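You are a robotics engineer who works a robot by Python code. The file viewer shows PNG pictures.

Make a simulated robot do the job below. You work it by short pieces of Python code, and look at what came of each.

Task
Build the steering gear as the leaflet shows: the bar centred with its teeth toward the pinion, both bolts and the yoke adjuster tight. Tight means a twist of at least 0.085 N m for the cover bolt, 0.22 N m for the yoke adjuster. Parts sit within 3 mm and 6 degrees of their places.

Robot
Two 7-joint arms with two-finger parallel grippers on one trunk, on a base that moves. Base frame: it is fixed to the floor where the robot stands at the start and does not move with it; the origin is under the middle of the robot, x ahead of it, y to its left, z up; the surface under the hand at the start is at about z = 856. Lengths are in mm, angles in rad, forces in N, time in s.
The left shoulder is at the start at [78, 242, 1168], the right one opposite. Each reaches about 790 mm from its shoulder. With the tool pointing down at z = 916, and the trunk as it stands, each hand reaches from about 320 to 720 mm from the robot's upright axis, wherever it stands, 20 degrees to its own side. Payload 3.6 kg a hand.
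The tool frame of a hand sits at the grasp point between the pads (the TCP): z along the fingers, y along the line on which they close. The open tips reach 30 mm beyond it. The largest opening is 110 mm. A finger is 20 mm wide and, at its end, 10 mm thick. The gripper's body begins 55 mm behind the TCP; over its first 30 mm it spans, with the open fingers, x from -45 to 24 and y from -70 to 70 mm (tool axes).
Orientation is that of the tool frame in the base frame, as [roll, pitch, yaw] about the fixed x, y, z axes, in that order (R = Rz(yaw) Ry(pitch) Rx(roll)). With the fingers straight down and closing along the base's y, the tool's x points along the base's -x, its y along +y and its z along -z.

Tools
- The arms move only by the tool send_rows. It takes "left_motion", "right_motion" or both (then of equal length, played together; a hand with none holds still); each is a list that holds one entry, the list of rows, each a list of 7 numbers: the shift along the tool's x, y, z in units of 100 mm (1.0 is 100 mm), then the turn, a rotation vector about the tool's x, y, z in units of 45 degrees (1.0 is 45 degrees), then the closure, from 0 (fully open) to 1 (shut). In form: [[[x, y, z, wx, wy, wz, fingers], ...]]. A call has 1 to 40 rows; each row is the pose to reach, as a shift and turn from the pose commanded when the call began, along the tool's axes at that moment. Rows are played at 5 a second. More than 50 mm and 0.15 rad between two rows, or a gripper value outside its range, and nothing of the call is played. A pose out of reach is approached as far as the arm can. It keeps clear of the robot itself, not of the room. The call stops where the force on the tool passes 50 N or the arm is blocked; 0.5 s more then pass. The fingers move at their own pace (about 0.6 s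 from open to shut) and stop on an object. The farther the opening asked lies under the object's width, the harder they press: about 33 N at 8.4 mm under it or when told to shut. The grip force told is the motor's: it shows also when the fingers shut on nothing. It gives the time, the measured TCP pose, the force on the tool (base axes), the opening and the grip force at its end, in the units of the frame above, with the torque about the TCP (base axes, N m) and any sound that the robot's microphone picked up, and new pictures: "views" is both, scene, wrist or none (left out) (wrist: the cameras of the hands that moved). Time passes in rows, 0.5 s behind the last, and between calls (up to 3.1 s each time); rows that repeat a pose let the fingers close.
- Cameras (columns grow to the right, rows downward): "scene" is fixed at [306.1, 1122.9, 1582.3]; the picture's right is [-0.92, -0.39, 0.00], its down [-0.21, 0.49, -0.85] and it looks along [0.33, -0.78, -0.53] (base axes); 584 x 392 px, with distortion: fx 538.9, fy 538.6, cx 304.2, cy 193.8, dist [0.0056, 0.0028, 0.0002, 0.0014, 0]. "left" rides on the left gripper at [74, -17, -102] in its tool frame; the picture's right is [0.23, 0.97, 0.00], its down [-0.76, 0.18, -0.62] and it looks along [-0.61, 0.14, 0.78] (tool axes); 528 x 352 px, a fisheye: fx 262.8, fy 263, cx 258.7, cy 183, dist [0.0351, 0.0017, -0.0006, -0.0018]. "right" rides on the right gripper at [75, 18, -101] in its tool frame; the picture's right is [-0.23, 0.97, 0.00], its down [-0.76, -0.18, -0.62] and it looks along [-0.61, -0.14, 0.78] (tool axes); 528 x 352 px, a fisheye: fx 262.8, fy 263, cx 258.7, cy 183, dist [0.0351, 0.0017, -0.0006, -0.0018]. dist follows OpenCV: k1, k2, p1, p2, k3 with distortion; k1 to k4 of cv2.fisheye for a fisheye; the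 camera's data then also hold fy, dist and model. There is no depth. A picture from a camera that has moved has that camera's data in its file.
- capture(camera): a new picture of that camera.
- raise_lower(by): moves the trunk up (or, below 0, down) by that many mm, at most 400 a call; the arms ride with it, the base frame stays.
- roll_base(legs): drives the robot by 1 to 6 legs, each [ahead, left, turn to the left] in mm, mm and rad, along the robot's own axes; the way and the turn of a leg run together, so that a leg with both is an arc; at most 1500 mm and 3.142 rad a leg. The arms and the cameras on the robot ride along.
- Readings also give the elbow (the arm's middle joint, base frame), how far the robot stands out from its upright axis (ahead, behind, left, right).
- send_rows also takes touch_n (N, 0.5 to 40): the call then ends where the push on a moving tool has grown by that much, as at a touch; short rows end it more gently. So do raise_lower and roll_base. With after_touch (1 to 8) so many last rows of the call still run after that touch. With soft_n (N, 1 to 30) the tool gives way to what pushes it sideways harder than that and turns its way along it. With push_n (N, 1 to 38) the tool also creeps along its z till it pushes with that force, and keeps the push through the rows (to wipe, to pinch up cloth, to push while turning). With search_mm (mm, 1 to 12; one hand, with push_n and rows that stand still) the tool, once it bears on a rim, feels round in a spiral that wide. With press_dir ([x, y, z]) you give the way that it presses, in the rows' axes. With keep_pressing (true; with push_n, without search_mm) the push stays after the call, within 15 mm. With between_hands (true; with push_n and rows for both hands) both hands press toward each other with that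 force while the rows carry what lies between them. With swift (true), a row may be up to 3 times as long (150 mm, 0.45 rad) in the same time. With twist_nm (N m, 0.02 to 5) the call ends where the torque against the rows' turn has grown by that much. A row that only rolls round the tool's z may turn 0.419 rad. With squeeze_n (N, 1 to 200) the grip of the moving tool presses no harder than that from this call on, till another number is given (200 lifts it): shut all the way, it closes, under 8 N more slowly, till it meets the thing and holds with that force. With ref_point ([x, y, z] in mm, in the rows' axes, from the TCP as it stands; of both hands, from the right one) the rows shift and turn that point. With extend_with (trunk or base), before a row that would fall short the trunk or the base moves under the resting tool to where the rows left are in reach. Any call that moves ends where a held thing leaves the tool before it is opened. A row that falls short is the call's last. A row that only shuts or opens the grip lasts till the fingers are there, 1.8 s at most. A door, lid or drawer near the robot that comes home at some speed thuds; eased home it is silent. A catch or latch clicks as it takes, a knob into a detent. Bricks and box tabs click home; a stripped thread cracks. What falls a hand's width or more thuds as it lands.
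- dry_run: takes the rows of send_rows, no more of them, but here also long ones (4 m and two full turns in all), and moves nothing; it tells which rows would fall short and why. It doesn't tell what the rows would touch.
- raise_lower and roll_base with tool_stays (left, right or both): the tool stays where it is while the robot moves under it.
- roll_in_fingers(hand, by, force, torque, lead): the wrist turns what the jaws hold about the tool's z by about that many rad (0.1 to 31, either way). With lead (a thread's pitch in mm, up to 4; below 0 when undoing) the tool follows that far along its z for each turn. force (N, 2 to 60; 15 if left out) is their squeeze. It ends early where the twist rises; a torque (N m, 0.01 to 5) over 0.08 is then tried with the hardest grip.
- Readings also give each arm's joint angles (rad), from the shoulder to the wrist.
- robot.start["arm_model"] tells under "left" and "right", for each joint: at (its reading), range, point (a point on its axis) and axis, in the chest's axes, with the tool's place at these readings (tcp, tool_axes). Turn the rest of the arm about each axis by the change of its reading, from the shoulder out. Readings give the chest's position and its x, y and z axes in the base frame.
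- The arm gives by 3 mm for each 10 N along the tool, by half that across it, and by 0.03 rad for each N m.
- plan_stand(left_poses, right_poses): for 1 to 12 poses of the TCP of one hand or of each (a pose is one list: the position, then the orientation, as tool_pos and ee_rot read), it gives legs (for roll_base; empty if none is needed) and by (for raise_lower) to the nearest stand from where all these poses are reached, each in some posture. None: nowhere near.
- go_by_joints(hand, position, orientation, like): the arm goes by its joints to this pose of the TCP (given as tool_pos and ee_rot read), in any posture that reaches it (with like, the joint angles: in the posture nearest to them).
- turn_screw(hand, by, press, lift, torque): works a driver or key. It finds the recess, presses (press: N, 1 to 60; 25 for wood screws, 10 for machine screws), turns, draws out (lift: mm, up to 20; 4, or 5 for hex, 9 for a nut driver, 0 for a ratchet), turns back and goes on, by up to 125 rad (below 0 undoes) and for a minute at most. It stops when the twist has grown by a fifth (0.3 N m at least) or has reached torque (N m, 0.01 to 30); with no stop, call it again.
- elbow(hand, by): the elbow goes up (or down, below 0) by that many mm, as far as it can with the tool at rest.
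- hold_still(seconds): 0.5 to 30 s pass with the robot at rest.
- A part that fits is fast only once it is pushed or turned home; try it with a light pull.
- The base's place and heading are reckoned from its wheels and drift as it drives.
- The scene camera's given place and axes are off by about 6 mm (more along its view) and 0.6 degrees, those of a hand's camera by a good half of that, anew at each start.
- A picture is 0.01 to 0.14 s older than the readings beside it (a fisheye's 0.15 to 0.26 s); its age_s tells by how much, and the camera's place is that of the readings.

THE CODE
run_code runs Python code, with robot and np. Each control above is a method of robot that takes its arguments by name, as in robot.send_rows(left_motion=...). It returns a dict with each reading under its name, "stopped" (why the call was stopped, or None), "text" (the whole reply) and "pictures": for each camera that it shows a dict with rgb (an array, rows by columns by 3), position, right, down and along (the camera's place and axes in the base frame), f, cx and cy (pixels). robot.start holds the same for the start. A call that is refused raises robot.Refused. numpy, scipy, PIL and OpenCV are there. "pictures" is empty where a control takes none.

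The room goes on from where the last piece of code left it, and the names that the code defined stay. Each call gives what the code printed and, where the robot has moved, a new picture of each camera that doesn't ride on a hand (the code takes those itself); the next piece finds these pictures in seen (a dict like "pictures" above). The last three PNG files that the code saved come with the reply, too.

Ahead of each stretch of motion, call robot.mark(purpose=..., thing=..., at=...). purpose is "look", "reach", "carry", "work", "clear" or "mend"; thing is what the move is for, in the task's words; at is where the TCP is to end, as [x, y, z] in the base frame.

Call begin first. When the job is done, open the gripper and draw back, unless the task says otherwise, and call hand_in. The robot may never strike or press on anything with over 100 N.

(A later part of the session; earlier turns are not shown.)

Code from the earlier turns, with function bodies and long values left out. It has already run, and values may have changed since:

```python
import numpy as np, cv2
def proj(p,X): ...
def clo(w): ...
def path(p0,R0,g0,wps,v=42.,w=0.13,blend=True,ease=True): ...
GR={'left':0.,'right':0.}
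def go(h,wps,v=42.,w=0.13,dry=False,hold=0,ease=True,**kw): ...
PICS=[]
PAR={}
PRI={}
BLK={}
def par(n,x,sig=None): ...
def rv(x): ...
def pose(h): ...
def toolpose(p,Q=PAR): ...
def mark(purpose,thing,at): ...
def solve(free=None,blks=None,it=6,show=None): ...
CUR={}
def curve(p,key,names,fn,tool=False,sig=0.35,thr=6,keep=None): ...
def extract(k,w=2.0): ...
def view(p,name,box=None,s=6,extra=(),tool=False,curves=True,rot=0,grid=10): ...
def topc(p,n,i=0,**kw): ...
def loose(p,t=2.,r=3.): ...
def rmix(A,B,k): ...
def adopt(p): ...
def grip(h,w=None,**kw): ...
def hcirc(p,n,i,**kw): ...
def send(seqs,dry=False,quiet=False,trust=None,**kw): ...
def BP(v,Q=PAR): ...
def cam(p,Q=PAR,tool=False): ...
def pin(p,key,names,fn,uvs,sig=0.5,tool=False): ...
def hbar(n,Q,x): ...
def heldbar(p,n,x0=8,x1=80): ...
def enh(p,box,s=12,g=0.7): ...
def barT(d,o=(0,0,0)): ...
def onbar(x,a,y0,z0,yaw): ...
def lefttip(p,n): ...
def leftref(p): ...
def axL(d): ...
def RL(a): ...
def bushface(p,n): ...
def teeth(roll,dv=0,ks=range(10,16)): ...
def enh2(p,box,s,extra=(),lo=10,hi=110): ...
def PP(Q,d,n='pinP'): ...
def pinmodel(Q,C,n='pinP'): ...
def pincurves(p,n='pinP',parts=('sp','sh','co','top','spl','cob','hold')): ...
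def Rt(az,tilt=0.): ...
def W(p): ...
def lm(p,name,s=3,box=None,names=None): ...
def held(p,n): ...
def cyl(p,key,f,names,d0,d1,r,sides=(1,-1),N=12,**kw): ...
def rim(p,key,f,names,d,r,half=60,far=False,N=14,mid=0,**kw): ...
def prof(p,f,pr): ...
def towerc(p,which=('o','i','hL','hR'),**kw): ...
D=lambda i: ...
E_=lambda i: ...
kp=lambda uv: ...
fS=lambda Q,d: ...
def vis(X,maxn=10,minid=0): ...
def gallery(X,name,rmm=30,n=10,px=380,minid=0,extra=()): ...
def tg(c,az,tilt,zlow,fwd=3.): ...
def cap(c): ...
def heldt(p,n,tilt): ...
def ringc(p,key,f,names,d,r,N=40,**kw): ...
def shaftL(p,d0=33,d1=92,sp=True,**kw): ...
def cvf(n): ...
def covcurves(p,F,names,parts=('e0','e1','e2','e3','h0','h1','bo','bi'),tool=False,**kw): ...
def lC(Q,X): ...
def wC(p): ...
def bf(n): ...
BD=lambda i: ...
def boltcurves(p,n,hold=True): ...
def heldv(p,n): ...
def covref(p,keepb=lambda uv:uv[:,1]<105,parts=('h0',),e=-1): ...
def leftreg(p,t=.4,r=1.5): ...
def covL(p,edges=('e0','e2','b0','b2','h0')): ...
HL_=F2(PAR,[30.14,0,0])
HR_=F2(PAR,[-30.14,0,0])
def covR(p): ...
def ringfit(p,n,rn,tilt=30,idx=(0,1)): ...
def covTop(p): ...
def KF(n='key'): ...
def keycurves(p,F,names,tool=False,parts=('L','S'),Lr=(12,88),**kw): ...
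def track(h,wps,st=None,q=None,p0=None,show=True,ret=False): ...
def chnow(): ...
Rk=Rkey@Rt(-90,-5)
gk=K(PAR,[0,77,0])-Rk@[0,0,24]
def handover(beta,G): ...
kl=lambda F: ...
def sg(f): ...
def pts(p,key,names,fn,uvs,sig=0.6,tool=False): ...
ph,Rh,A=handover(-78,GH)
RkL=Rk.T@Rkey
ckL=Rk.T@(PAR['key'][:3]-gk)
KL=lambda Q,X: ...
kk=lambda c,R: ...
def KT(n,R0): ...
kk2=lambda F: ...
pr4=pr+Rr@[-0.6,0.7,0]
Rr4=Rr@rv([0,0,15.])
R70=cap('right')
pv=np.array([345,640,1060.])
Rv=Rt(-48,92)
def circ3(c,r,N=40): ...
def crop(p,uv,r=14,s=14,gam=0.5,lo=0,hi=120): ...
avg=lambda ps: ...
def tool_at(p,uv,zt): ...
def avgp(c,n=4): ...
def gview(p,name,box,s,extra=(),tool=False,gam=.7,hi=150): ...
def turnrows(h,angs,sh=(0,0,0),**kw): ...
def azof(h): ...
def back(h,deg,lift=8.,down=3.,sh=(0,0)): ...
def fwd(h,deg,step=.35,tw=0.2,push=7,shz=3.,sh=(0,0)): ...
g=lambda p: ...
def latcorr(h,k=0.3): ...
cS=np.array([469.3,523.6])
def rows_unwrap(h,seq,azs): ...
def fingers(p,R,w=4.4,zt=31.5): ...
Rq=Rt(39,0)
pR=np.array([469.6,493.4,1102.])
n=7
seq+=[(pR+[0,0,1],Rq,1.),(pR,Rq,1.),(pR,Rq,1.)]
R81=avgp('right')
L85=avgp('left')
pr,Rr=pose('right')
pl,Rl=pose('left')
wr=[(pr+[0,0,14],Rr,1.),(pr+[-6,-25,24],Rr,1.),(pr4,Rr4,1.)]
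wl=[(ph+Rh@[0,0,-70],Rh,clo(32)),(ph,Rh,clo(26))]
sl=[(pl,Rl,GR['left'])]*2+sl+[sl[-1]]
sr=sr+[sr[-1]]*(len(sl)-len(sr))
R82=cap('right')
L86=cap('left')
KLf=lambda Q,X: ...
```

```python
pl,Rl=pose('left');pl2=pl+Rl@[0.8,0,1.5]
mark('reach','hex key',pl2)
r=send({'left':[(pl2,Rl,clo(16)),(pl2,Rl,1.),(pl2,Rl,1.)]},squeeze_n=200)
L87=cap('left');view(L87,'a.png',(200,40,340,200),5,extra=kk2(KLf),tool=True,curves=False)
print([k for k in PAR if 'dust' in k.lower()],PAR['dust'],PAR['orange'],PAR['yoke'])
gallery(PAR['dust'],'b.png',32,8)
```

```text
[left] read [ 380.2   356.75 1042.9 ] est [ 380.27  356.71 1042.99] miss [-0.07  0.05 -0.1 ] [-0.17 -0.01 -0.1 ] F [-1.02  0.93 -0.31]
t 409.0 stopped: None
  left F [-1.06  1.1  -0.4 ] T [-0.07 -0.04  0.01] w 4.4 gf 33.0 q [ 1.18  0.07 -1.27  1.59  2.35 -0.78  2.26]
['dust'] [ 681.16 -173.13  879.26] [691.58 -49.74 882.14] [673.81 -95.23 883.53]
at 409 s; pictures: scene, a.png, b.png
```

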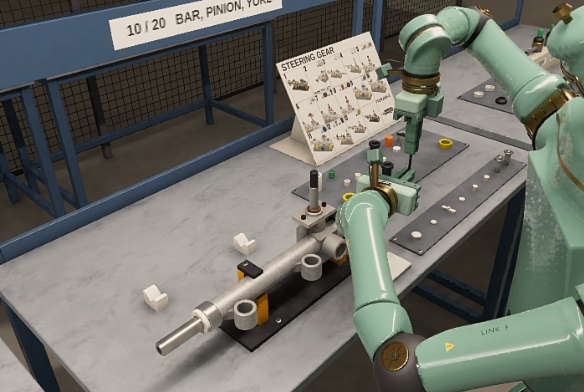

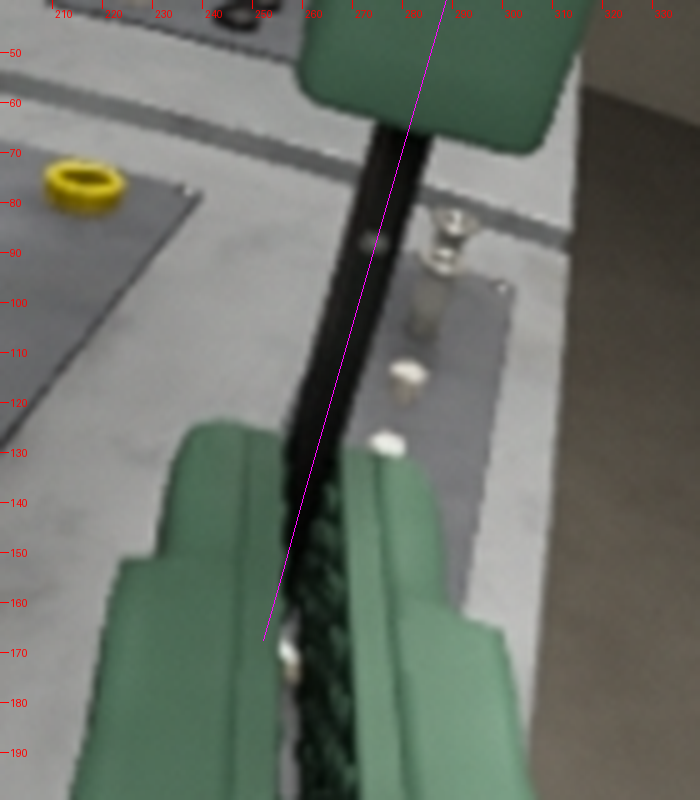

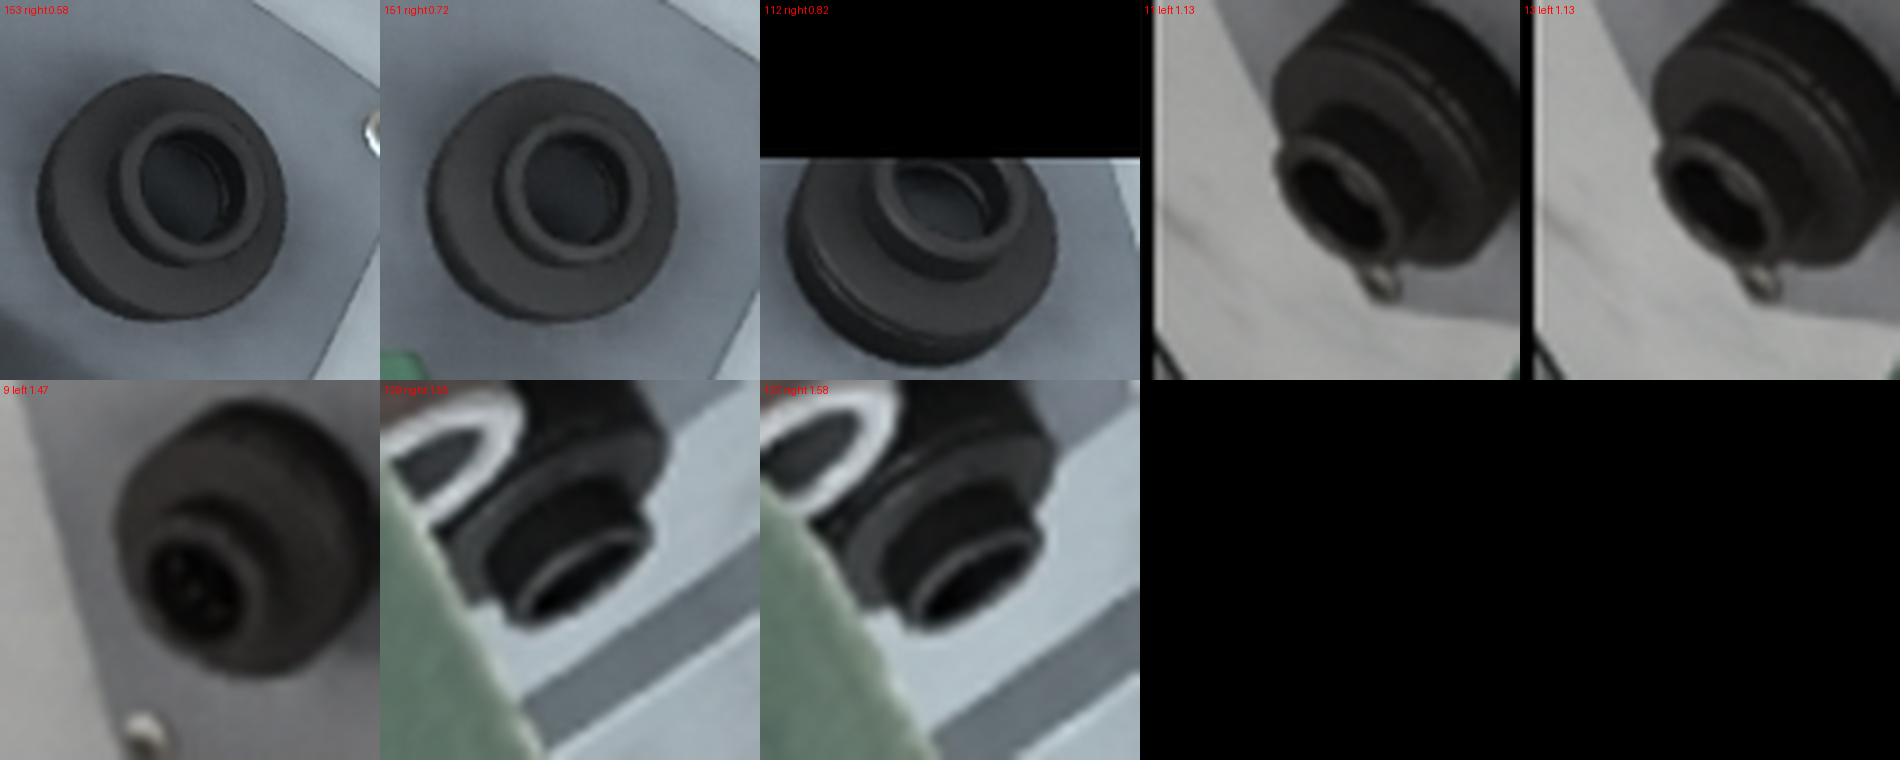

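```python
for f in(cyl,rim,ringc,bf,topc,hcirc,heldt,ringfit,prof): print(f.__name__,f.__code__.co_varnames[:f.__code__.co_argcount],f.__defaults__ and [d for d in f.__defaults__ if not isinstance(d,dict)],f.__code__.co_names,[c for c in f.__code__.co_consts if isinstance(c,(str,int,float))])
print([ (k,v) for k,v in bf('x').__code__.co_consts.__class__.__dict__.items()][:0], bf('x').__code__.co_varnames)
par('dustT',[681.2,-173.1,879.3],[5,5,5]);par('dustD',[11.9,9.0,20.5,11.,24.8,8.],[3,3,3,6,3,4])
def circz(c,r,N=48,a0=0,a1=360): a=np.radians(np.linspace(a0,a1,N));return np.array(c,float)+r*np.c_[np.cos(a),np.sin(a),0*a]
def dustm(Q,c=None):
    c=Q['dustT'] if c is None else c;D=Q['dustD']
    return [circz(c,D[0]),circz(c,D[1]),circz(c-[0,0,D[3]],D[2]),circz(c-[0,0,D[4]],D[2]),circz(c-[0,0,D[5]],D[0])]
for nm,i_ in zip('abc',(153,112,129)):
    p=PICS[i_];uv=proj(cam(p,PAR,False),PAR['dustT'][None]-[0,0,12])[0];rr={153:48,112:36,129:22}[i_]
    box=(int(uv[0]-rr),max(0,int(uv[1]-rr)),int(uv[0]+rr),int(uv[1]+rr));gview(p,nm+'.png',box,int(700/2/rr),extra=dustm(PAR),gam=.7,hi=170)
```

```text
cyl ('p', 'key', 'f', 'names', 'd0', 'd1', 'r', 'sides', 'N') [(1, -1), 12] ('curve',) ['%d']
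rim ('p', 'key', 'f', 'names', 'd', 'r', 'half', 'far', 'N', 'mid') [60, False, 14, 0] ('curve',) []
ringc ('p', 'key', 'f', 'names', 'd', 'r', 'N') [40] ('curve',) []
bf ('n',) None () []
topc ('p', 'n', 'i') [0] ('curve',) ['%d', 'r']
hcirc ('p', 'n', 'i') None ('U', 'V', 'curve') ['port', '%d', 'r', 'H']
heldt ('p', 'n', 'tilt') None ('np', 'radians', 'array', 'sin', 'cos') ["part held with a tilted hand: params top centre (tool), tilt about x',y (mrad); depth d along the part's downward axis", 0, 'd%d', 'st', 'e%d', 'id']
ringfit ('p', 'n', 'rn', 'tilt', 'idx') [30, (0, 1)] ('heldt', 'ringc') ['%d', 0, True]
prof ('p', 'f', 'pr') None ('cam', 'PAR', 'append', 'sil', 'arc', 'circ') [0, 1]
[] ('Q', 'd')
at 409 s; pictures: a.png, b.png, c.png
```

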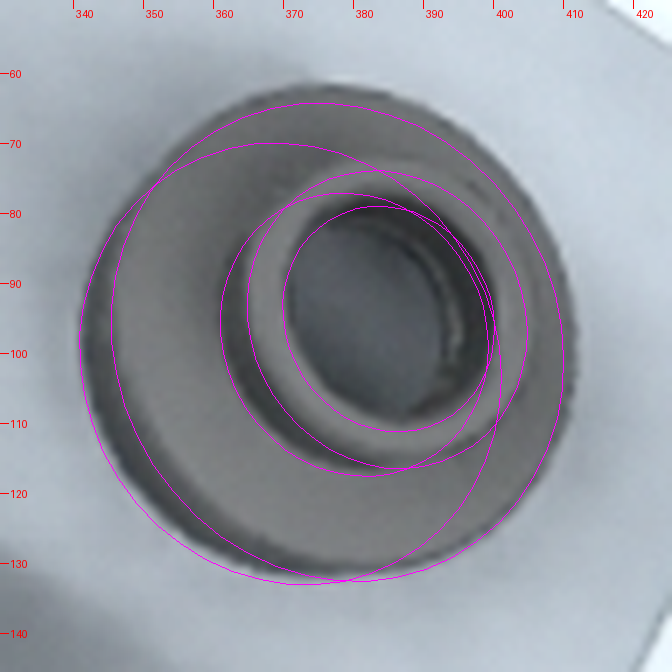

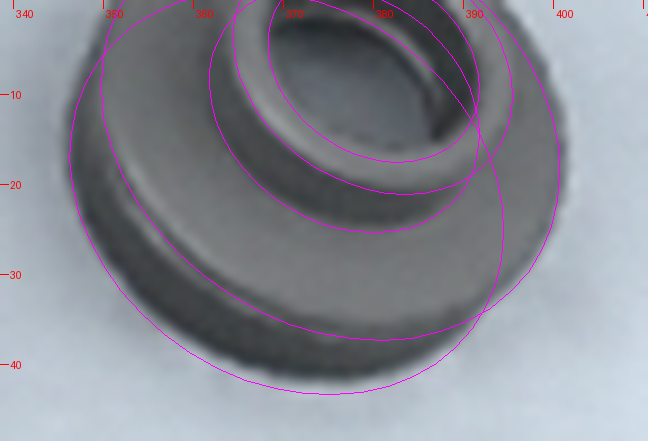

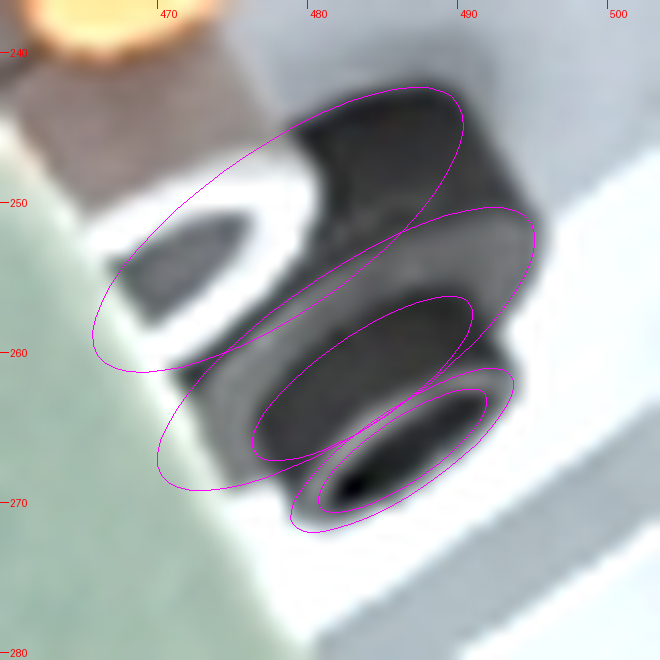

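```python
PAR['dustT'][:]+= [0.3,-0.6,0.3]
cD=PAR['dustT'].copy()
for az in(-35,-20,-5):
    gp,gR=tg(cD,az,30,cD[2]-6,3.);print(az,gp)
pr,Rr=pose('right');pl,Rl=pose('left')
gpD,gRD=tg(cD,-20,30,cD[2]-6,3.)
wr=[(pr+[0,0,50],Rr,clo(26)),(pr+[90,-150,45],rmix(Rr,gRD,.3),clo(36)),(gpD+[0,0,45],gRD,clo(46))]
print(track('right',wr))
wl=[(gk+[0,0,52],Rk,1.),(gk+[0,0,14],Rk,1.)]
print(track('left',wl))
sr=[(pr,Rr,clo(14)),(pr+[0,0,8],Rr,clo(24))]+path(pr+[0,0,8],Rr,clo(24),wr,42,.13)
sl=[(pl,Rl,1.)]*5+path(pl,Rl,1.,wl,40,.13);sl+=[sl[-1]]
print(len(sr),len(sl))
for k in range(0,8): print(sr[k][0].round(),sl[k][0].round())
r=send({'left':sl,'right':sr},dry=True)
```

```text
-35 [ 673.79 -168.3   904.31]
-20 [ 672.65 -170.48  904.31]
-5 [ 672.12 -172.88  904.31]
[ 385.  330. 1169.] margin (0.27, 4, 0.0) q [ 2.34  1.01 -1.54  2.19 -1.81  2.28  0.86] elbow [ 442.   59. 1275.] (176, 'palm', 'pinion')
[ 475.  180. 1164.] margin (0.09, 6, 0.0) q [ 2.8   1.48 -1.98  2.18 -2.48  2.77  0.09] elbow [ 379.  -58. 1209.] (202, 'palm', 'pinion')
[ 673. -170.  949.] margin (0.0, 1, 0.007) q [ 1.58  1.85 -1.66  1.26 -1.96  1.02  0.19] elbow [ 301. -112. 1173.] (126, 'palm', 'bench')
[ 1.58  1.85 -1.66  1.26 -1.96  1.02  0.19]
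[344. 459. 944.] margin (0.09, 2, 0.0) q [ 2.22 -0.31 -2.13  1.55  2.43 -1.2   2.87] elbow [ 178.  622. 1288.] (34, 'palm', 'clampR')
[344. 459. 906.] margin (0.07, 2, 0.0) q [ 2.12 -0.33 -2.16  1.53  2.32 -1.17  2.91] elbow [ 188.  624. 1258.] (11, 'palm', 'tube')
[ 2.12 -0.33 -2.16  1.53  2.32 -1.17  2.91]
20 21
[ 385.  330. 1119.] [ 380.  357. 1043.]
[ 385.  330. 1127.] [ 380.  357. 1043.]
[ 385.  330. 1148.] [ 380.  357. 1043.]
[ 395.  314. 1169.] [ 380.  357. 1043.]
[ 416.  279. 1168.] [ 380.  357. 1043.]
[ 436.  244. 1167.] [ 379.  361. 1039.]
[ 457.  210. 1165.] [ 376.  369. 1031.]
[ 478.  175. 1162.] [ 373.  377. 1023.]
right hand would fall short: row 9 (row 9: joint 1, 6 at its end (1 is at the shoulder); short by 18.0 mm and 0.017 rad; another posture of the arm reaches the last pose; with extend_with the robot looks for a place from which the rows are in reach)
at 409 s; pictures: scene
```

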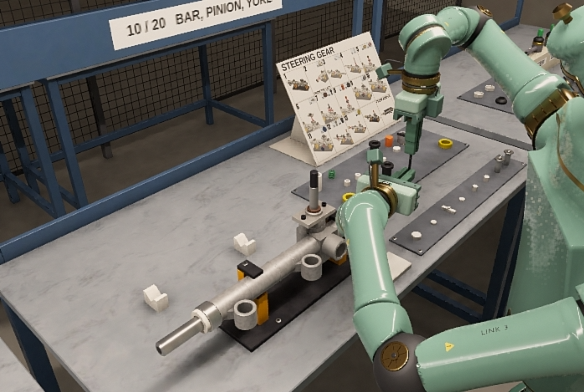

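```python
wr=[(pr+[0,0,45],Rr,clo(26)),(np.array([520,270,1130.]),rmix(Rr,gRD,.3),clo(36)),(np.array([620,60,1020.]),rmix(Rr,gRD,.7),clo(42)),(gpD+[0,0,45],gRD,clo(46))]
print(track('right',wr))
sr=[(pr,Rr,clo(14)),(pr+[0,0,8],Rr,clo(24))]+path(pr+[0,0,8],Rr,clo(24),wr,44,.13);sr+=[sr[-1]]
print(len(sr),len(sl))
r=send({'left':sl,'right':sr},dry=True)
r=send({'right':sr+[(gpD+[0,0,20],gRD,clo(40)),(gpD,gRD,clo(40))]},dry=True)
```

```text
[ 385.  330. 1164.] margin (0.26, 4, 0.0) q [ 2.32  1.02 -1.54  2.2  -1.82  2.27  0.87] elbow [ 443.   58. 1272.] (175, 'palm', 'pinion')
[ 520.  270. 1130.] margin (0.33, 4, 0.0) q [ 2.31  1.23 -1.72  2.03 -2.24  2.32  0.52] elbow [ 427.    5. 1234.] (179, 'palm', 'pinion')
[ 620.   60. 1020.] margin (0.39, 5, 0.0) q [ 1.54  1.77 -1.31  1.91 -2.36  1.72  0.43] elbow [ 326.  -99. 1180.] (200, 'palm', 'bench')
[ 673. -170.  949.] margin (0.56, 5, 0.0) q [ 0.85  1.87 -1.26  1.26 -1.58  0.75  0.26] elbow [ 319.  -97. 1224.] (126, 'palm', 'bench')
[ 0.85  1.87 -1.26  1.26 -1.58  0.75  0.26]
21 21
every row is in reach
every row is in reach
at 409 s; pictures: scene
```

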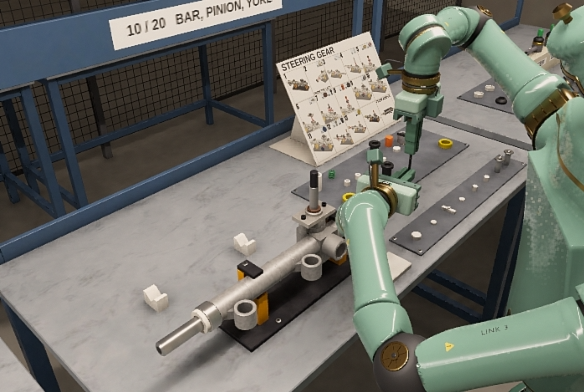

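```python
mark('carry','hex key',gk)
r=send({'left':sl,'right':sr})
L88=cap('left');R83=cap('right')
loose(L88);loose(R83)
lm(L88,'a.png',2)
view(L88,'c.png',(200,0,340,150),5,extra=kk2(KLf),tool=True,curves=False)
uv=proj(cam(R83,PAR,False),cD[None])[0];print(uv)
gview(R83,'b.png',(int(uv[0]-70),max(0,int(uv[1]-60)),int(uv[0]+70),int(uv[1]+70)),6,extra=dustm(PAR),gam=.8,hi=220)
```

```text
[left] read [344.01 459.59 907.02] est [343.83 459.03 906.48] miss [0.27 0.79 0.77] [0.05 0.25 0.18] F [0.83 0.63 1.2 ]
  [right] read [ 672.75 -171.13  948.14] est [ 672.68 -170.67  948.96] miss [ 0.08 -0.65 -1.16] [-0.1   0.21 -0.03] F [-0.66  0.61  0.7 ]
t 413.9 stopped: None
  left F [0.83 0.63 1.2 ] T [ 0.03  0.01 -0.01] w 4.4 gf 32.6 q [ 2.02 -0.27 -2.06  1.54  2.24 -1.32  3.  ]
  right F [-0.66  0.61  0.7 ] T [0.   0.05 0.02] w 46.5 gf 0.1 q [ 2.4   1.93 -2.05  1.27 -2.4   1.36 -0.02]
[267.3  145.07]
at 414 s; pictures: scene, a.png, c.png, b.png
```

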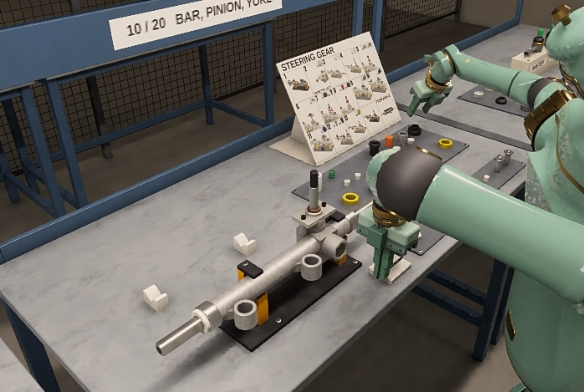

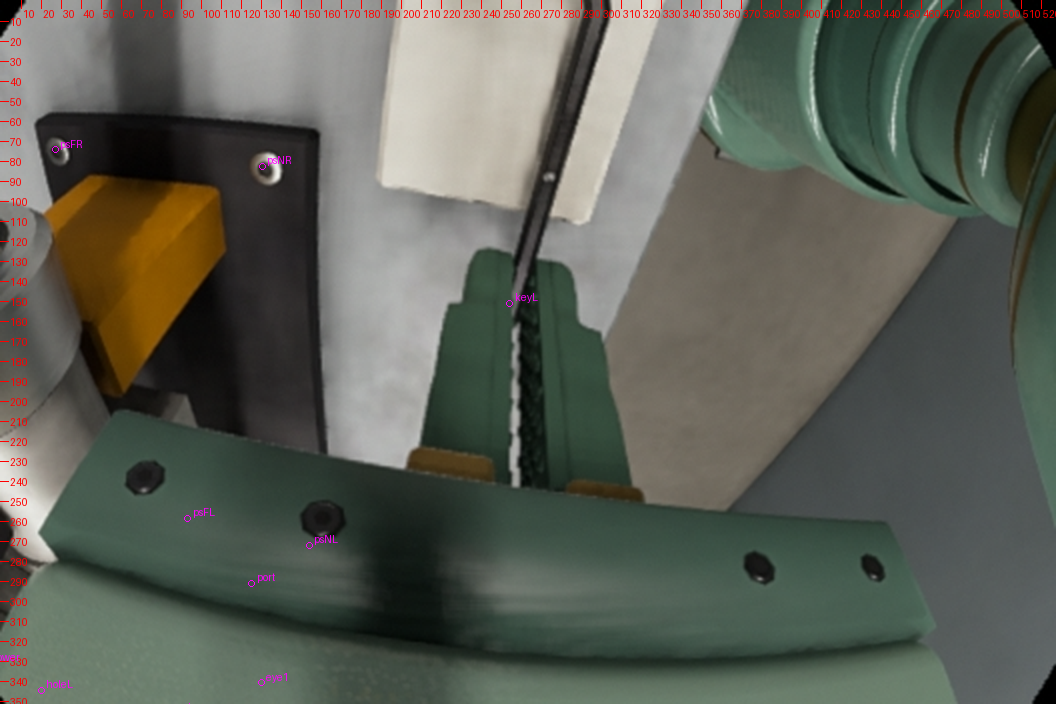

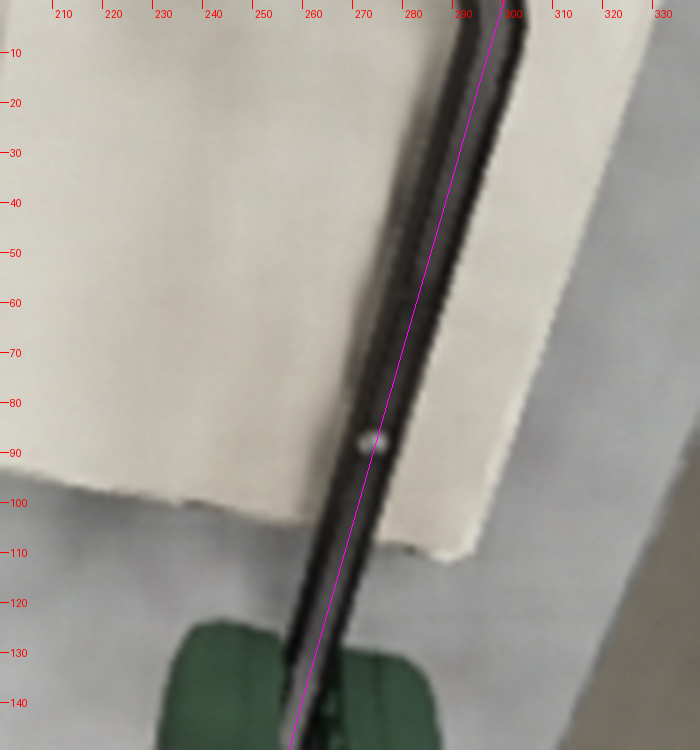

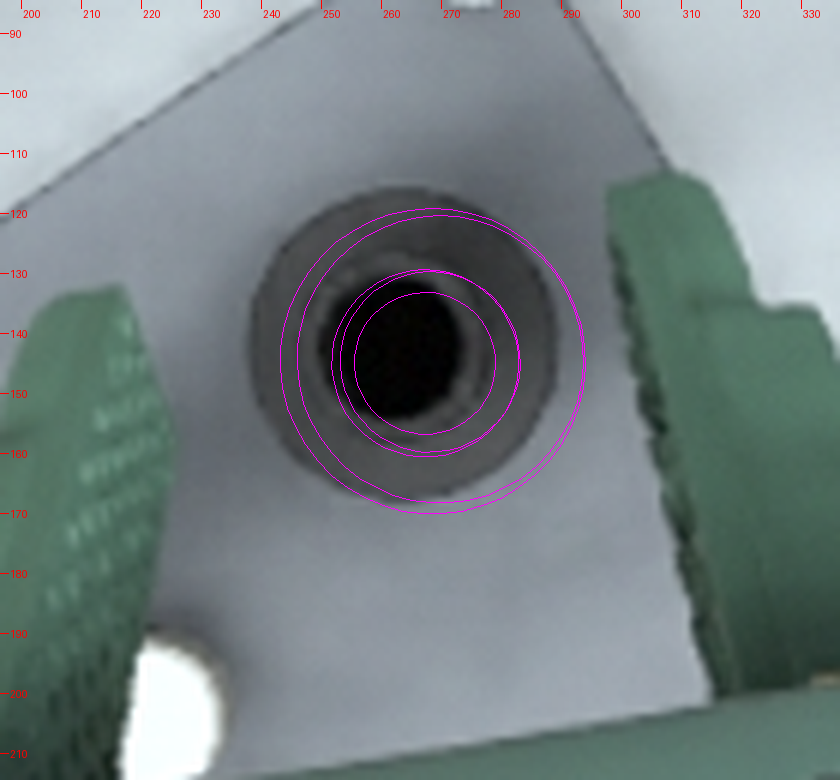

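```python
def fitp(p,free,ws=(3,2,1.5)):
    for w in ws:
        for k in [k for k in CUR if k[0]==p['id']]: extract(k,w)
        solve(free)
    print({n:PAR[n].round(2) for n in free})
e='e%d'%R83['id'];PRI[e][1][:]=[4,4,1.5,2,2,2]
pts(R83,'c',[],lambda Q:[Q['dustT']],[(261.7,142.3)],1.);solve([e]);BLK.pop(('pt',R83['id'],'c'))
curve(R83,'sk',['dustT','dustD'],lambda Q,C:circz(Q['dustT']-[0,0,Q['dustD'][3]],Q['dustD'][2]))
curve(R83,'bo',['dustT','dustD'],lambda Q,C:circz(Q['dustT'],Q['dustD'][1]))
fitp(R83,[e])
view(R83,'b.png',(225,105,305,185),9)
mark('carry','hex key',gk)
r=go('left',[(gk+[1,0,-0.8],Rk,1.)],v=8,touch_n=2.5)
r=grip('left',20)
L89=cap('left');view(L89,'a.png',(150,0,380,200),4,curves=False)
```

```text
{'e277': array([-3.62, -2.03, -5.16,  0.51,  0.43, -0.01])}
  [left] read [343.99 457.22 895.21] est [344.52 458.85 895.22] miss [-0.79 -1.55  3.77] [ 0.22 -0.1  -0.25] F [0.32 0.01 1.7 ]
t 415.3 stopped: stopped in row 4 (left hand): the force on the tool changed by as much as was asked; the commanded pose now lies on the row's line, as far along as the tool got
  left F [0.32 0.01 1.7 ] T [ 0.01 -0.07  0.  ] w 4.4 gf 33.1 q [ 2.   -0.28 -2.08  1.52  2.21 -1.3   3.  ]
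  [left] read [342.76 456.53 894.21] est [344.34 458.62 895.12] miss [-1.8 -2.3 -1. ] [ 0.33 -0.14 -0.39] F [0.   0.14 0.59]
t 416.1 stopped: None
  left F [-0.58  0.96 -0.6 ] T [ 0.02 -0.   -0.02] w 20.5 gf 0.0 q [ 2.   -0.28 -2.08  1.53  2.2  -1.3   3.  ]
at 416 s; pictures: scene, b.png, a.png
```

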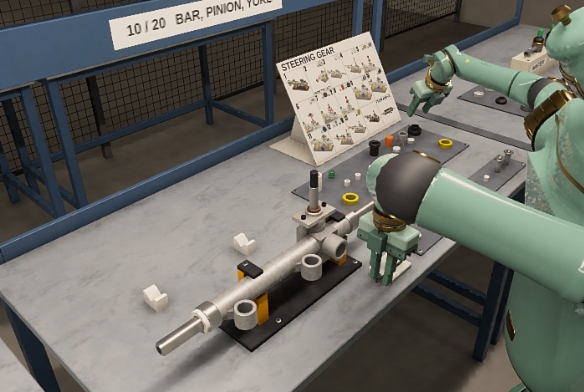

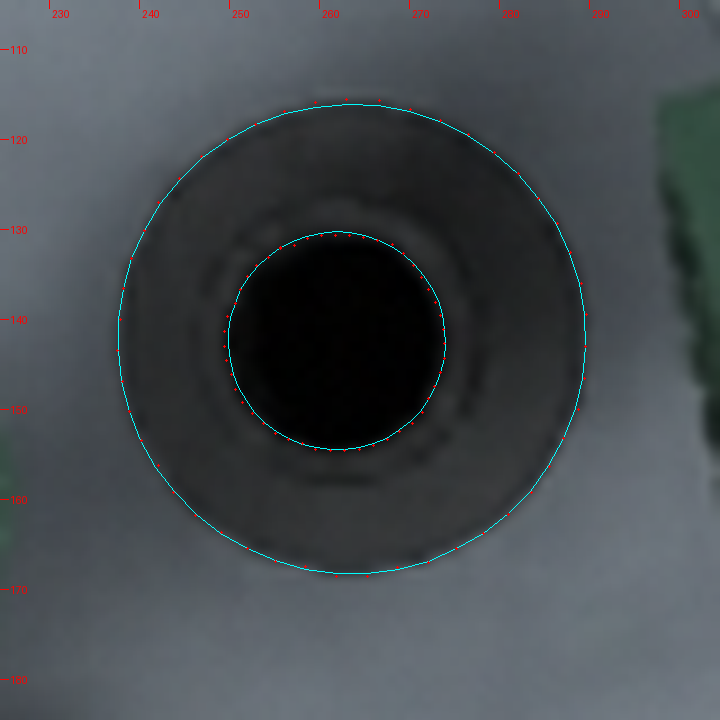

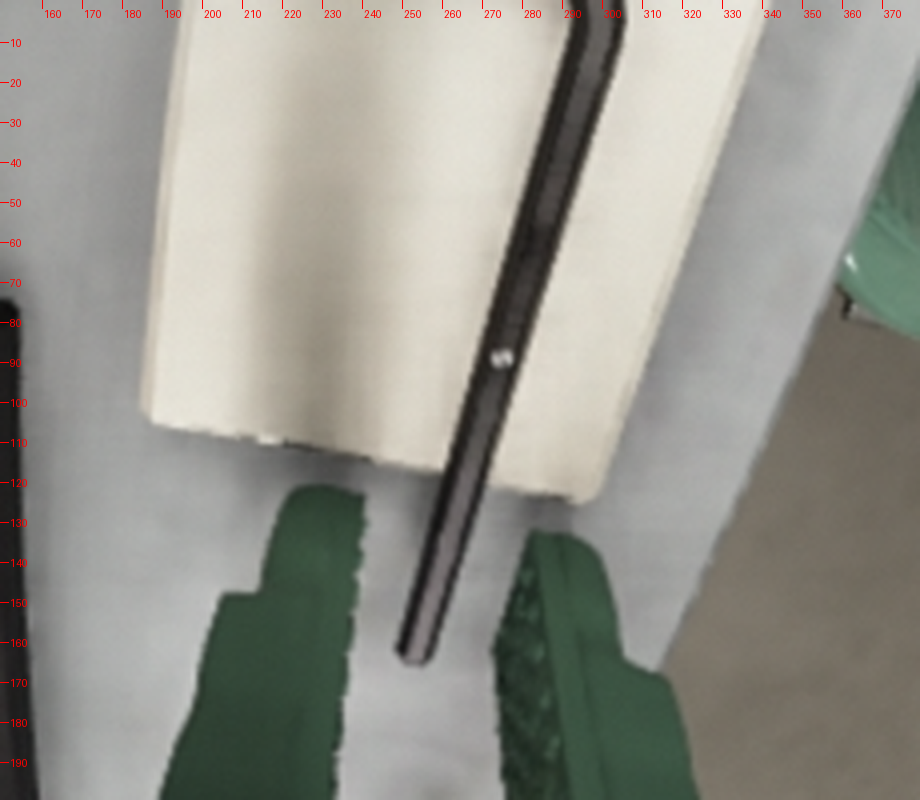

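```python
def silc(C,c,r,side,half=75,N=24):
    o=C[0] if not isinstance(C,dict) else C['position']
    a=np.degrees(np.arctan2(o[1]-c[1],o[0]-c[0]))+(0 if side=='near' else 180)
    return circz(c,r,N,a-half,a+half)
for i_ in(153,151):
    p=PICS[i_]
    curve(p,'du_far',['dustT','dustD'],lambda Q,C:silc(C,Q['dustT']-[0,0,Q['dustD'][3]],Q['dustD'][2],'far',70))
    curve(p,'du_near',['dustT','dustD','zt'],lambda Q,C:silc(C,np.r_[Q['dustT'][:2],854.5],Q['dustD'][2],'near',65))
    curve(p,'du_bo',['dustT','dustD'],lambda Q,C:circz(Q['dustT'],Q['dustD'][1]))
for w in(3,2,1.5):
    for k in [k for k in CUR if k[0] in(153,151,R83['id']) and (k[1].startswith('du_') or k[0]==R83['id'])]: extract(k,w)
    solve(['dustT','dustD',e])
print(PAR['dustT'],PAR['dustD'],PAR[e])
view(PICS[153],'a.png',(335,50,425,140),8)
```

```text
[ 682.79 -173.25  877.6 ] [11.9   9.3  21.21  9.83 24.8   8.  ] [-2.62 -2.18  0.12  0.69  0.12 -0.01]
at 416 s; pictures: a.png
```

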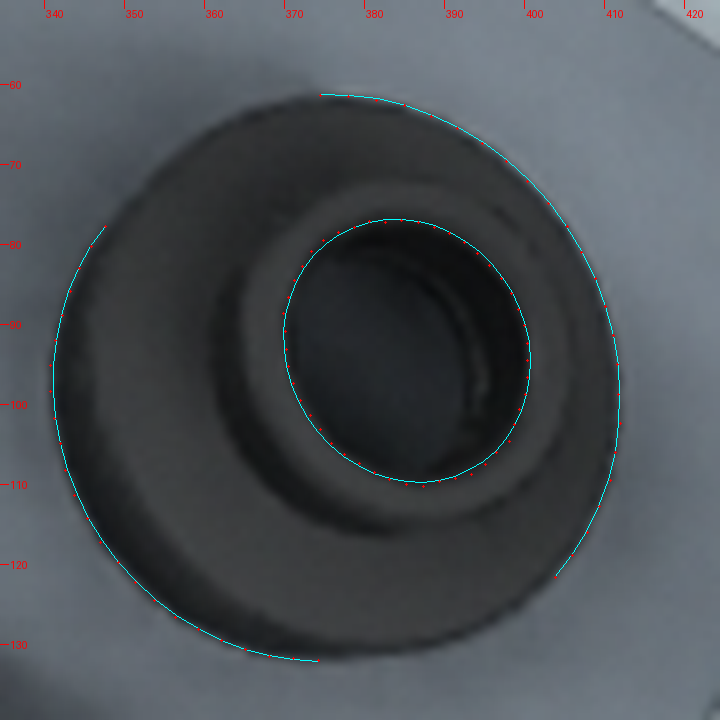

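```python
adopt(R83);cD=np.r_[PAR['dustT'][:2],878.2]
gpD,gRD=tg(cD,-20,30,cD[2]-5.5,3.)
mark('reach','dust cap',gpD)
r=go('right',[(gpD+[0,0,12],gRD,clo(38)),(gpD,gRD,clo(36))],v=20,hold=1,touch_n=5)
R84=cap('right');loose(R84);e='e%d'%R84['id']
gview(R84,'b.png',(205,90,315,200),7,extra=dustm(PAR)[:3],gam=.8,hi=200)
```

```text
[right] read [ 677.47 -167.5   903.15] est [ 674.3  -169.77  903.38] miss [ 3.55  2.48 -0.26] [0.09 0.14 0.08] F [-1.59  1.11  0.4 ]
t 418.6 stopped: None
  right F [-1.59  1.11  0.4 ] T [ 0.04 -0.    0.  ] w 36.4 gf 0.0 q [ 2.45  1.93 -2.23  1.22 -2.31  1.2   0.07]
at 419 s; pictures: scene, b.png
```

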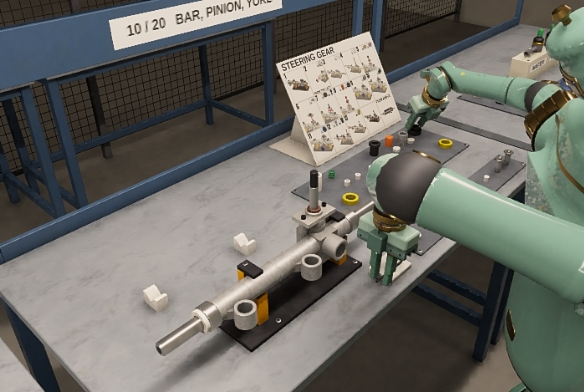

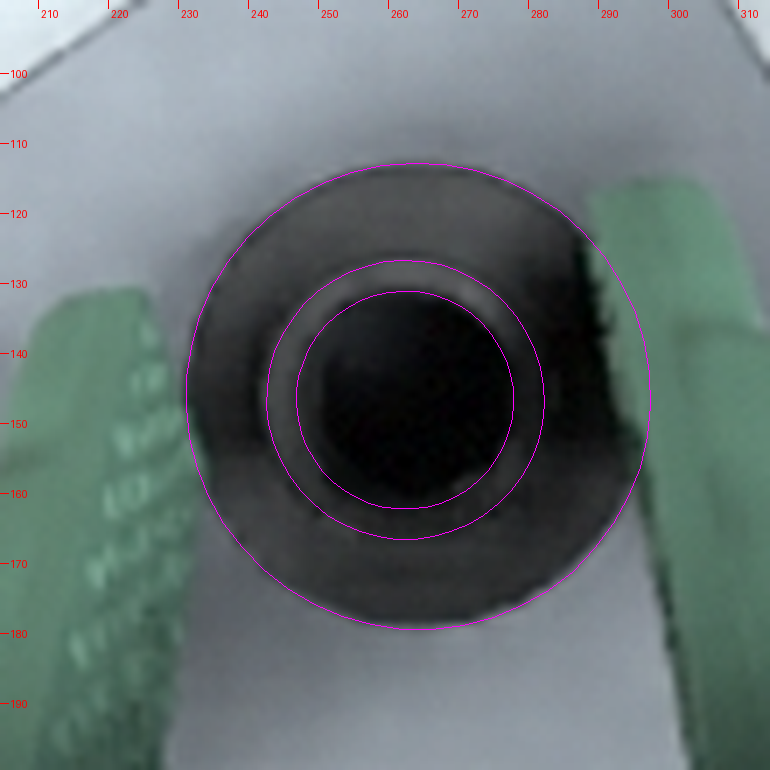

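```python
r=grip('right',None)
R85=cap('right')
pr,Rr=pose('right');cT=Rr.T@(cD-pr);print('top in tool',cT)
par('hD',[*cT,0,0],[2,1,1,20,20]);fD=heldt(R85,'hD',30)
print(fD(PAR,0),fD(PAR,10))
ringc(R85,'sk',fD,['hD','dustD'],9.83,21.2) if False else None
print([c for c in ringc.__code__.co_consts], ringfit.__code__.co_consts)
inner=[c for c in ringc.__code__.co_consts if hasattr(c,'co_names')]
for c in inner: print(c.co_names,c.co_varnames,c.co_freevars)
inner=[c for c in heldt.__code__.co_consts if hasattr(c,'co_names')]
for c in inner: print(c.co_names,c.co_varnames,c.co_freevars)
```

```text
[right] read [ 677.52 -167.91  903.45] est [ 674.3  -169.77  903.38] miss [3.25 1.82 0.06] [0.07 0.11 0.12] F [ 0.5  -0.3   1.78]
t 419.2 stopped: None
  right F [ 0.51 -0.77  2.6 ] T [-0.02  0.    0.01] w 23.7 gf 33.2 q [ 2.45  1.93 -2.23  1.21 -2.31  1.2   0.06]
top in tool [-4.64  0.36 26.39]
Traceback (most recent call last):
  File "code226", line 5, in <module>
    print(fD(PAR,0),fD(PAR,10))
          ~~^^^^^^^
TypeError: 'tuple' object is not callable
at 419 s; pictures: scene
```

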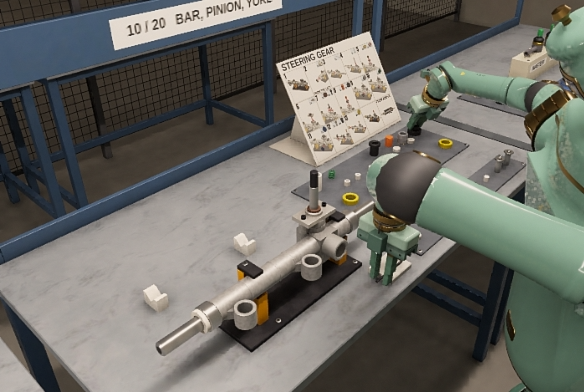

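```python
def HT(n,tilt=30):
    """held part, in tool axes: top centre + 2 tilts; f(Q,d,r) -> circle at depth d"""
    t=np.radians(tilt);dn=np.array([-np.sin(t),0,np.cos(t)]);ex=np.array([np.cos(t),0,np.sin(t)]);ey=np.array([0,1.,0])
    def f(Q,d,r=None,N=48,a0=0,a1=360):
        Rm=rv(Q[n][3]*ex+Q[n][4]*ey);c=Q[n][:3]+d*(Rm@dn)
        if r is None: return c
        a=np.radians(np.linspace(a0,a1,N));return c+r*(np.outer(np.cos(a),Rm@ex)+np.outer(np.sin(a),Rm@ey))
    return f
fD=HT('hD')
PT_=PAR['pinS'][:3].copy();print(PT_)
RP=Rt(5,30);hov=np.array([PT_[0],PT_[1],1091.4+23.7+10])-RP@cT
pl,Rl=pose('left')
wr=[(pr+[0,0,60],Rr,1.),(np.array([600,100,1080.]),rmix(Rr,RP,.4),1.),(hov+[10,-70,12],RP,1.),(hov,RP,1.)]
wl=[(pl+[0,0,65],Rl,clo(24)),(pv+[-10,-90,-20],rmix(Rl,Rv,.65),clo(50)),(pv,Rv,clo(70))]
print(track('right',wr));print(track('left',wl))
sr=path(pr,Rr,1.,wr,44,.13);sr+=[sr[-1]];sl=path(pl,Rl,GR['left'],wl,40,.13);print(len(sr),len(sl))
r=send({'left':sl,'right':sr},dry=True)
print(track('right',wr+[(hov-[0,0,102],RP,1.)]))
```

```text
[ 471.21  523.5  1091.39]
[ 674. -170.  963.] margin (0.49, 3, 0.0) q [ 2.18  1.89 -1.92  1.26 -2.28  1.31  0.03] elbow [ 297. -110. 1124.] (110, 'palm', 'bench')
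[ 600.  100. 1080.] margin (0.41, 4, 0.0) q [ 1.06  1.86 -0.75  2.1  -2.31  1.67  0.64] elbow [ 313.  -98. 1224.] (151, 'palm', 'bench')
[ 472.  453. 1162.] margin (0.07, 2, 0.0) q [-0.76  2.49  1.36  1.99 -2.23  2.05  1.09] elbow [ 444.  163. 1318.] (105, 'palm', 'pinion')
[ 462.  523. 1150.] margin (0.0, 2, 0.073) q [-1.    2.57  1.57  1.81 -2.51  2.27  0.99] elbow [ 464.  202. 1272.] (95, 'palm', 'pinion')
[-1.    2.57  1.57  1.81 -2.51  2.27  0.99]
[344. 459. 960.] margin (0.05, 7, 0.0) q [ 2.25 -0.3  -2.09  1.55  2.47 -1.24  2.87] elbow [ 173.  624. 1295.] (16, 'palm', 'tube')
[ 335.  550. 1040.] margin (0.17, 2, 0.0) q [ 1.86  0.64 -1.8   2.01  2.24 -0.49  2.49] elbow [  18.  857. 1191.] (47, 'palm', 'tower')
[ 345.  640. 1060.] margin (0.46, 5, 0.0) q [ 0.88  0.68 -0.79  1.87  2.4  -0.75  2.22] elbow [-60. 822. 984.] (78, 'palm', 'eyes')
[ 0.88  0.68 -0.79  1.87  2.4  -0.75  2.22]
22 18
every row is in reach
[ 674. -170.  963.] margin (0.49, 3, 0.0) q [ 2.18  1.89 -1.92  1.26 -2.28  1.31  0.03] elbow [ 297. -110. 1124.] (110, 'palm', 'bench')
[ 600.  100. 1080.] margin (0.41, 4, 0.0) q [ 1.06  1.86 -0.75  2.1  -2.31  1.67  0.64] elbow [ 313.  -98. 1224.] (151, 'palm', 'bench')
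[ 472.  453. 1162.] margin (0.07, 2, 0.0) q [-0.76  2.49  1.36  1.99 -2.23  2.05  1.09] elbow [ 444.  163. 1318.] (105, 'palm', 'pinion')
[ 462.  523. 1150.] margin (0.0, 2, 0.073) q [-1.    2.57  1.57  1.81 -2.51  2.27  0.99] elbow [ 464.  202. 1272.] (95, 'palm', 'pinion')
[ 462.  523. 1048.] margin (0.0, 1, 0.145) q [-1.15  2.57  1.45  1.92 -2.56  2.08  1.24] elbow [ 476.  210. 1230.] (-3, 'palm', 'pinion')
[-1.15  2.57  1.45  1.92 -2.56  2.08  1.24]
at 419 s; pictures: scene
```

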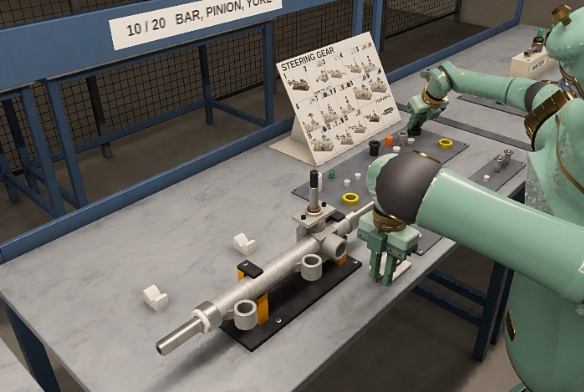

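```python
for i_ in(156,158,160,162):
    p,R=toolpose(PICS[i_],PAR);print(i_,PICS[i_]['cam'],p,np.degrees(np.arctan2(R[1,0],R[0,0])).round(),np.degrees(np.arcsin(R[2,0])).round())
RP=Rt(45,30);hov=np.array([PT_[0],PT_[1],1091.4+23.7+10])-RP@cT
wr=[(pr+[0,0,60],Rr,1.),(np.array([610,120,1060.]),rmix(Rr,RP,.5),1.),(hov+[20,-70,12],RP,1.),(hov,RP,1.)]
print(track('right',wr+[(hov-[0,0,102],RP,1.)]))
sr=path(pr,Rr,1.,wr,44,.13);sr+=[sr[-1]]
r=send({'left':sl,'right':sr+[(hov-[0,0,z_],RP,1.) for z_ in(25,50,75,102)]},dry=True)
```

```text
156 right [ 471.    515.89 1129.41] 90.0 30.0
158 right [ 470.62  516.37 1040.29] 90.0 30.0
160 right [ 470.47  516.32 1041.21] 90.0 30.0
162 right [ 470.47  517.32 1044.9 ] 90.0 30.0
[ 674. -170.  963.] margin (0.49, 3, 0.0) q [ 2.18  1.89 -1.92  1.26 -2.28  1.31  0.03] elbow [ 297. -110. 1124.] (110, 'palm', 'bench')
[ 610.  120. 1060.] margin (0.45, 4, 0.0) q [ 1.12  1.87 -0.88  2.06 -2.1   1.37  0.33] elbow [ 309. -102. 1219.] (149, 'palm', 'bench')
[ 484.  447. 1162.] margin (0.28, 5, 0.0) q [ 1.9   0.86 -1.19  2.06 -2.4   2.09  0.29] elbow [ 477.  122. 1210.] (122, 'palm', 'pinion')
[ 464.  517. 1150.] margin (0.49, 4, 0.0) q [ 2.03  0.66 -1.42  1.94 -2.31  1.9   0.5 ] elbow [ 474.  180. 1244.] (96, 'palm', 'pinion')
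[ 464.  517. 1048.] margin (0.45, 4, 0.0) q [ 2.05  0.69 -1.77  2.06 -2.3   1.52  0.82] elbow [ 476.  173. 1237.] (13, 'palm', 'pinion')
[ 2.05  0.69 -1.77  2.06 -2.3   1.52  0.82]
every row is in reach
at 419 s; pictures: scene
```

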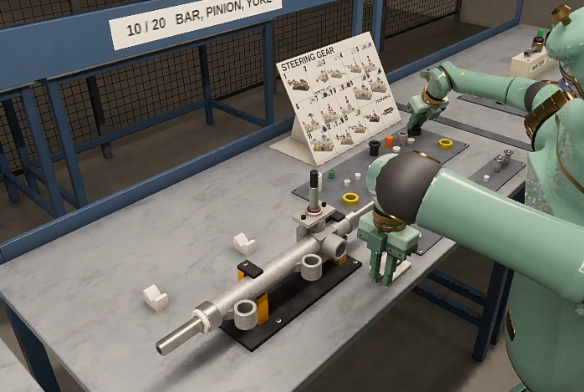

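```python
mark('carry','dust cap',hov)
r=send({'left':sl,'right':sr})
R86=avgp('right',2);L90=avgp('left',2)
gview(R86,'a.png',(205,90,315,200),8,extra=[fD(PAR,0,9.3),fD(PAR,0,11.9),fD(PAR,9.83,21.2)],tool=True,gam=.6,hi=160)
pr,Rr=toolpose(R86,PAR)
view(L90,'b.png',(195,0,295,140),7,extra=[pr+c@Rr.T for c in (fD(PAR,0,11.9),fD(PAR,9.83,21.2),fD(PAR,23.7,21.2))]+[circz(PT_,7.5)],curves=False)
gview(R86,'c.png',(160,40,360,240),4,extra=[circz(PT_,7.5),circz([HR_[0],HR_[1],1006.5],4.9),circz([HL_[0],HL_[1],1006.5],4.9)],gam=.8,hi=240)
```

```text
[left] read [ 345.73  638.98 1059.22] est [ 345.22  639.69 1059.77] miss [ 0.72 -1.03 -0.78] [ 0.19 -0.14 -0.18] F [-0.51 -0.62 -0.6 ]
  [right] read [ 464.15  520.69 1148.  ] est [ 464.36  518.29 1149.59] miss [-0.26  3.42 -2.28] [-0.13 -0.07 -0.03] F [ 0.4  -0.49  0.1 ]
t 423.9 stopped: None
  left F [-0.51 -0.62 -0.6 ] T [-0.01  0.02 -0.01] w 70.4 gf 0.0 q [ 1.01  0.76 -0.98  1.87  2.6  -0.64  2.02]
  right F [ 0.4  -0.49  0.1 ] T [-0.04 -0.05  0.  ] w 23.7 gf 32.8 q [ 2.24  0.65 -1.68  1.94 -2.1   1.66  0.63]
at 424 s; pictures: scene, a.png, b.png, c.png
```

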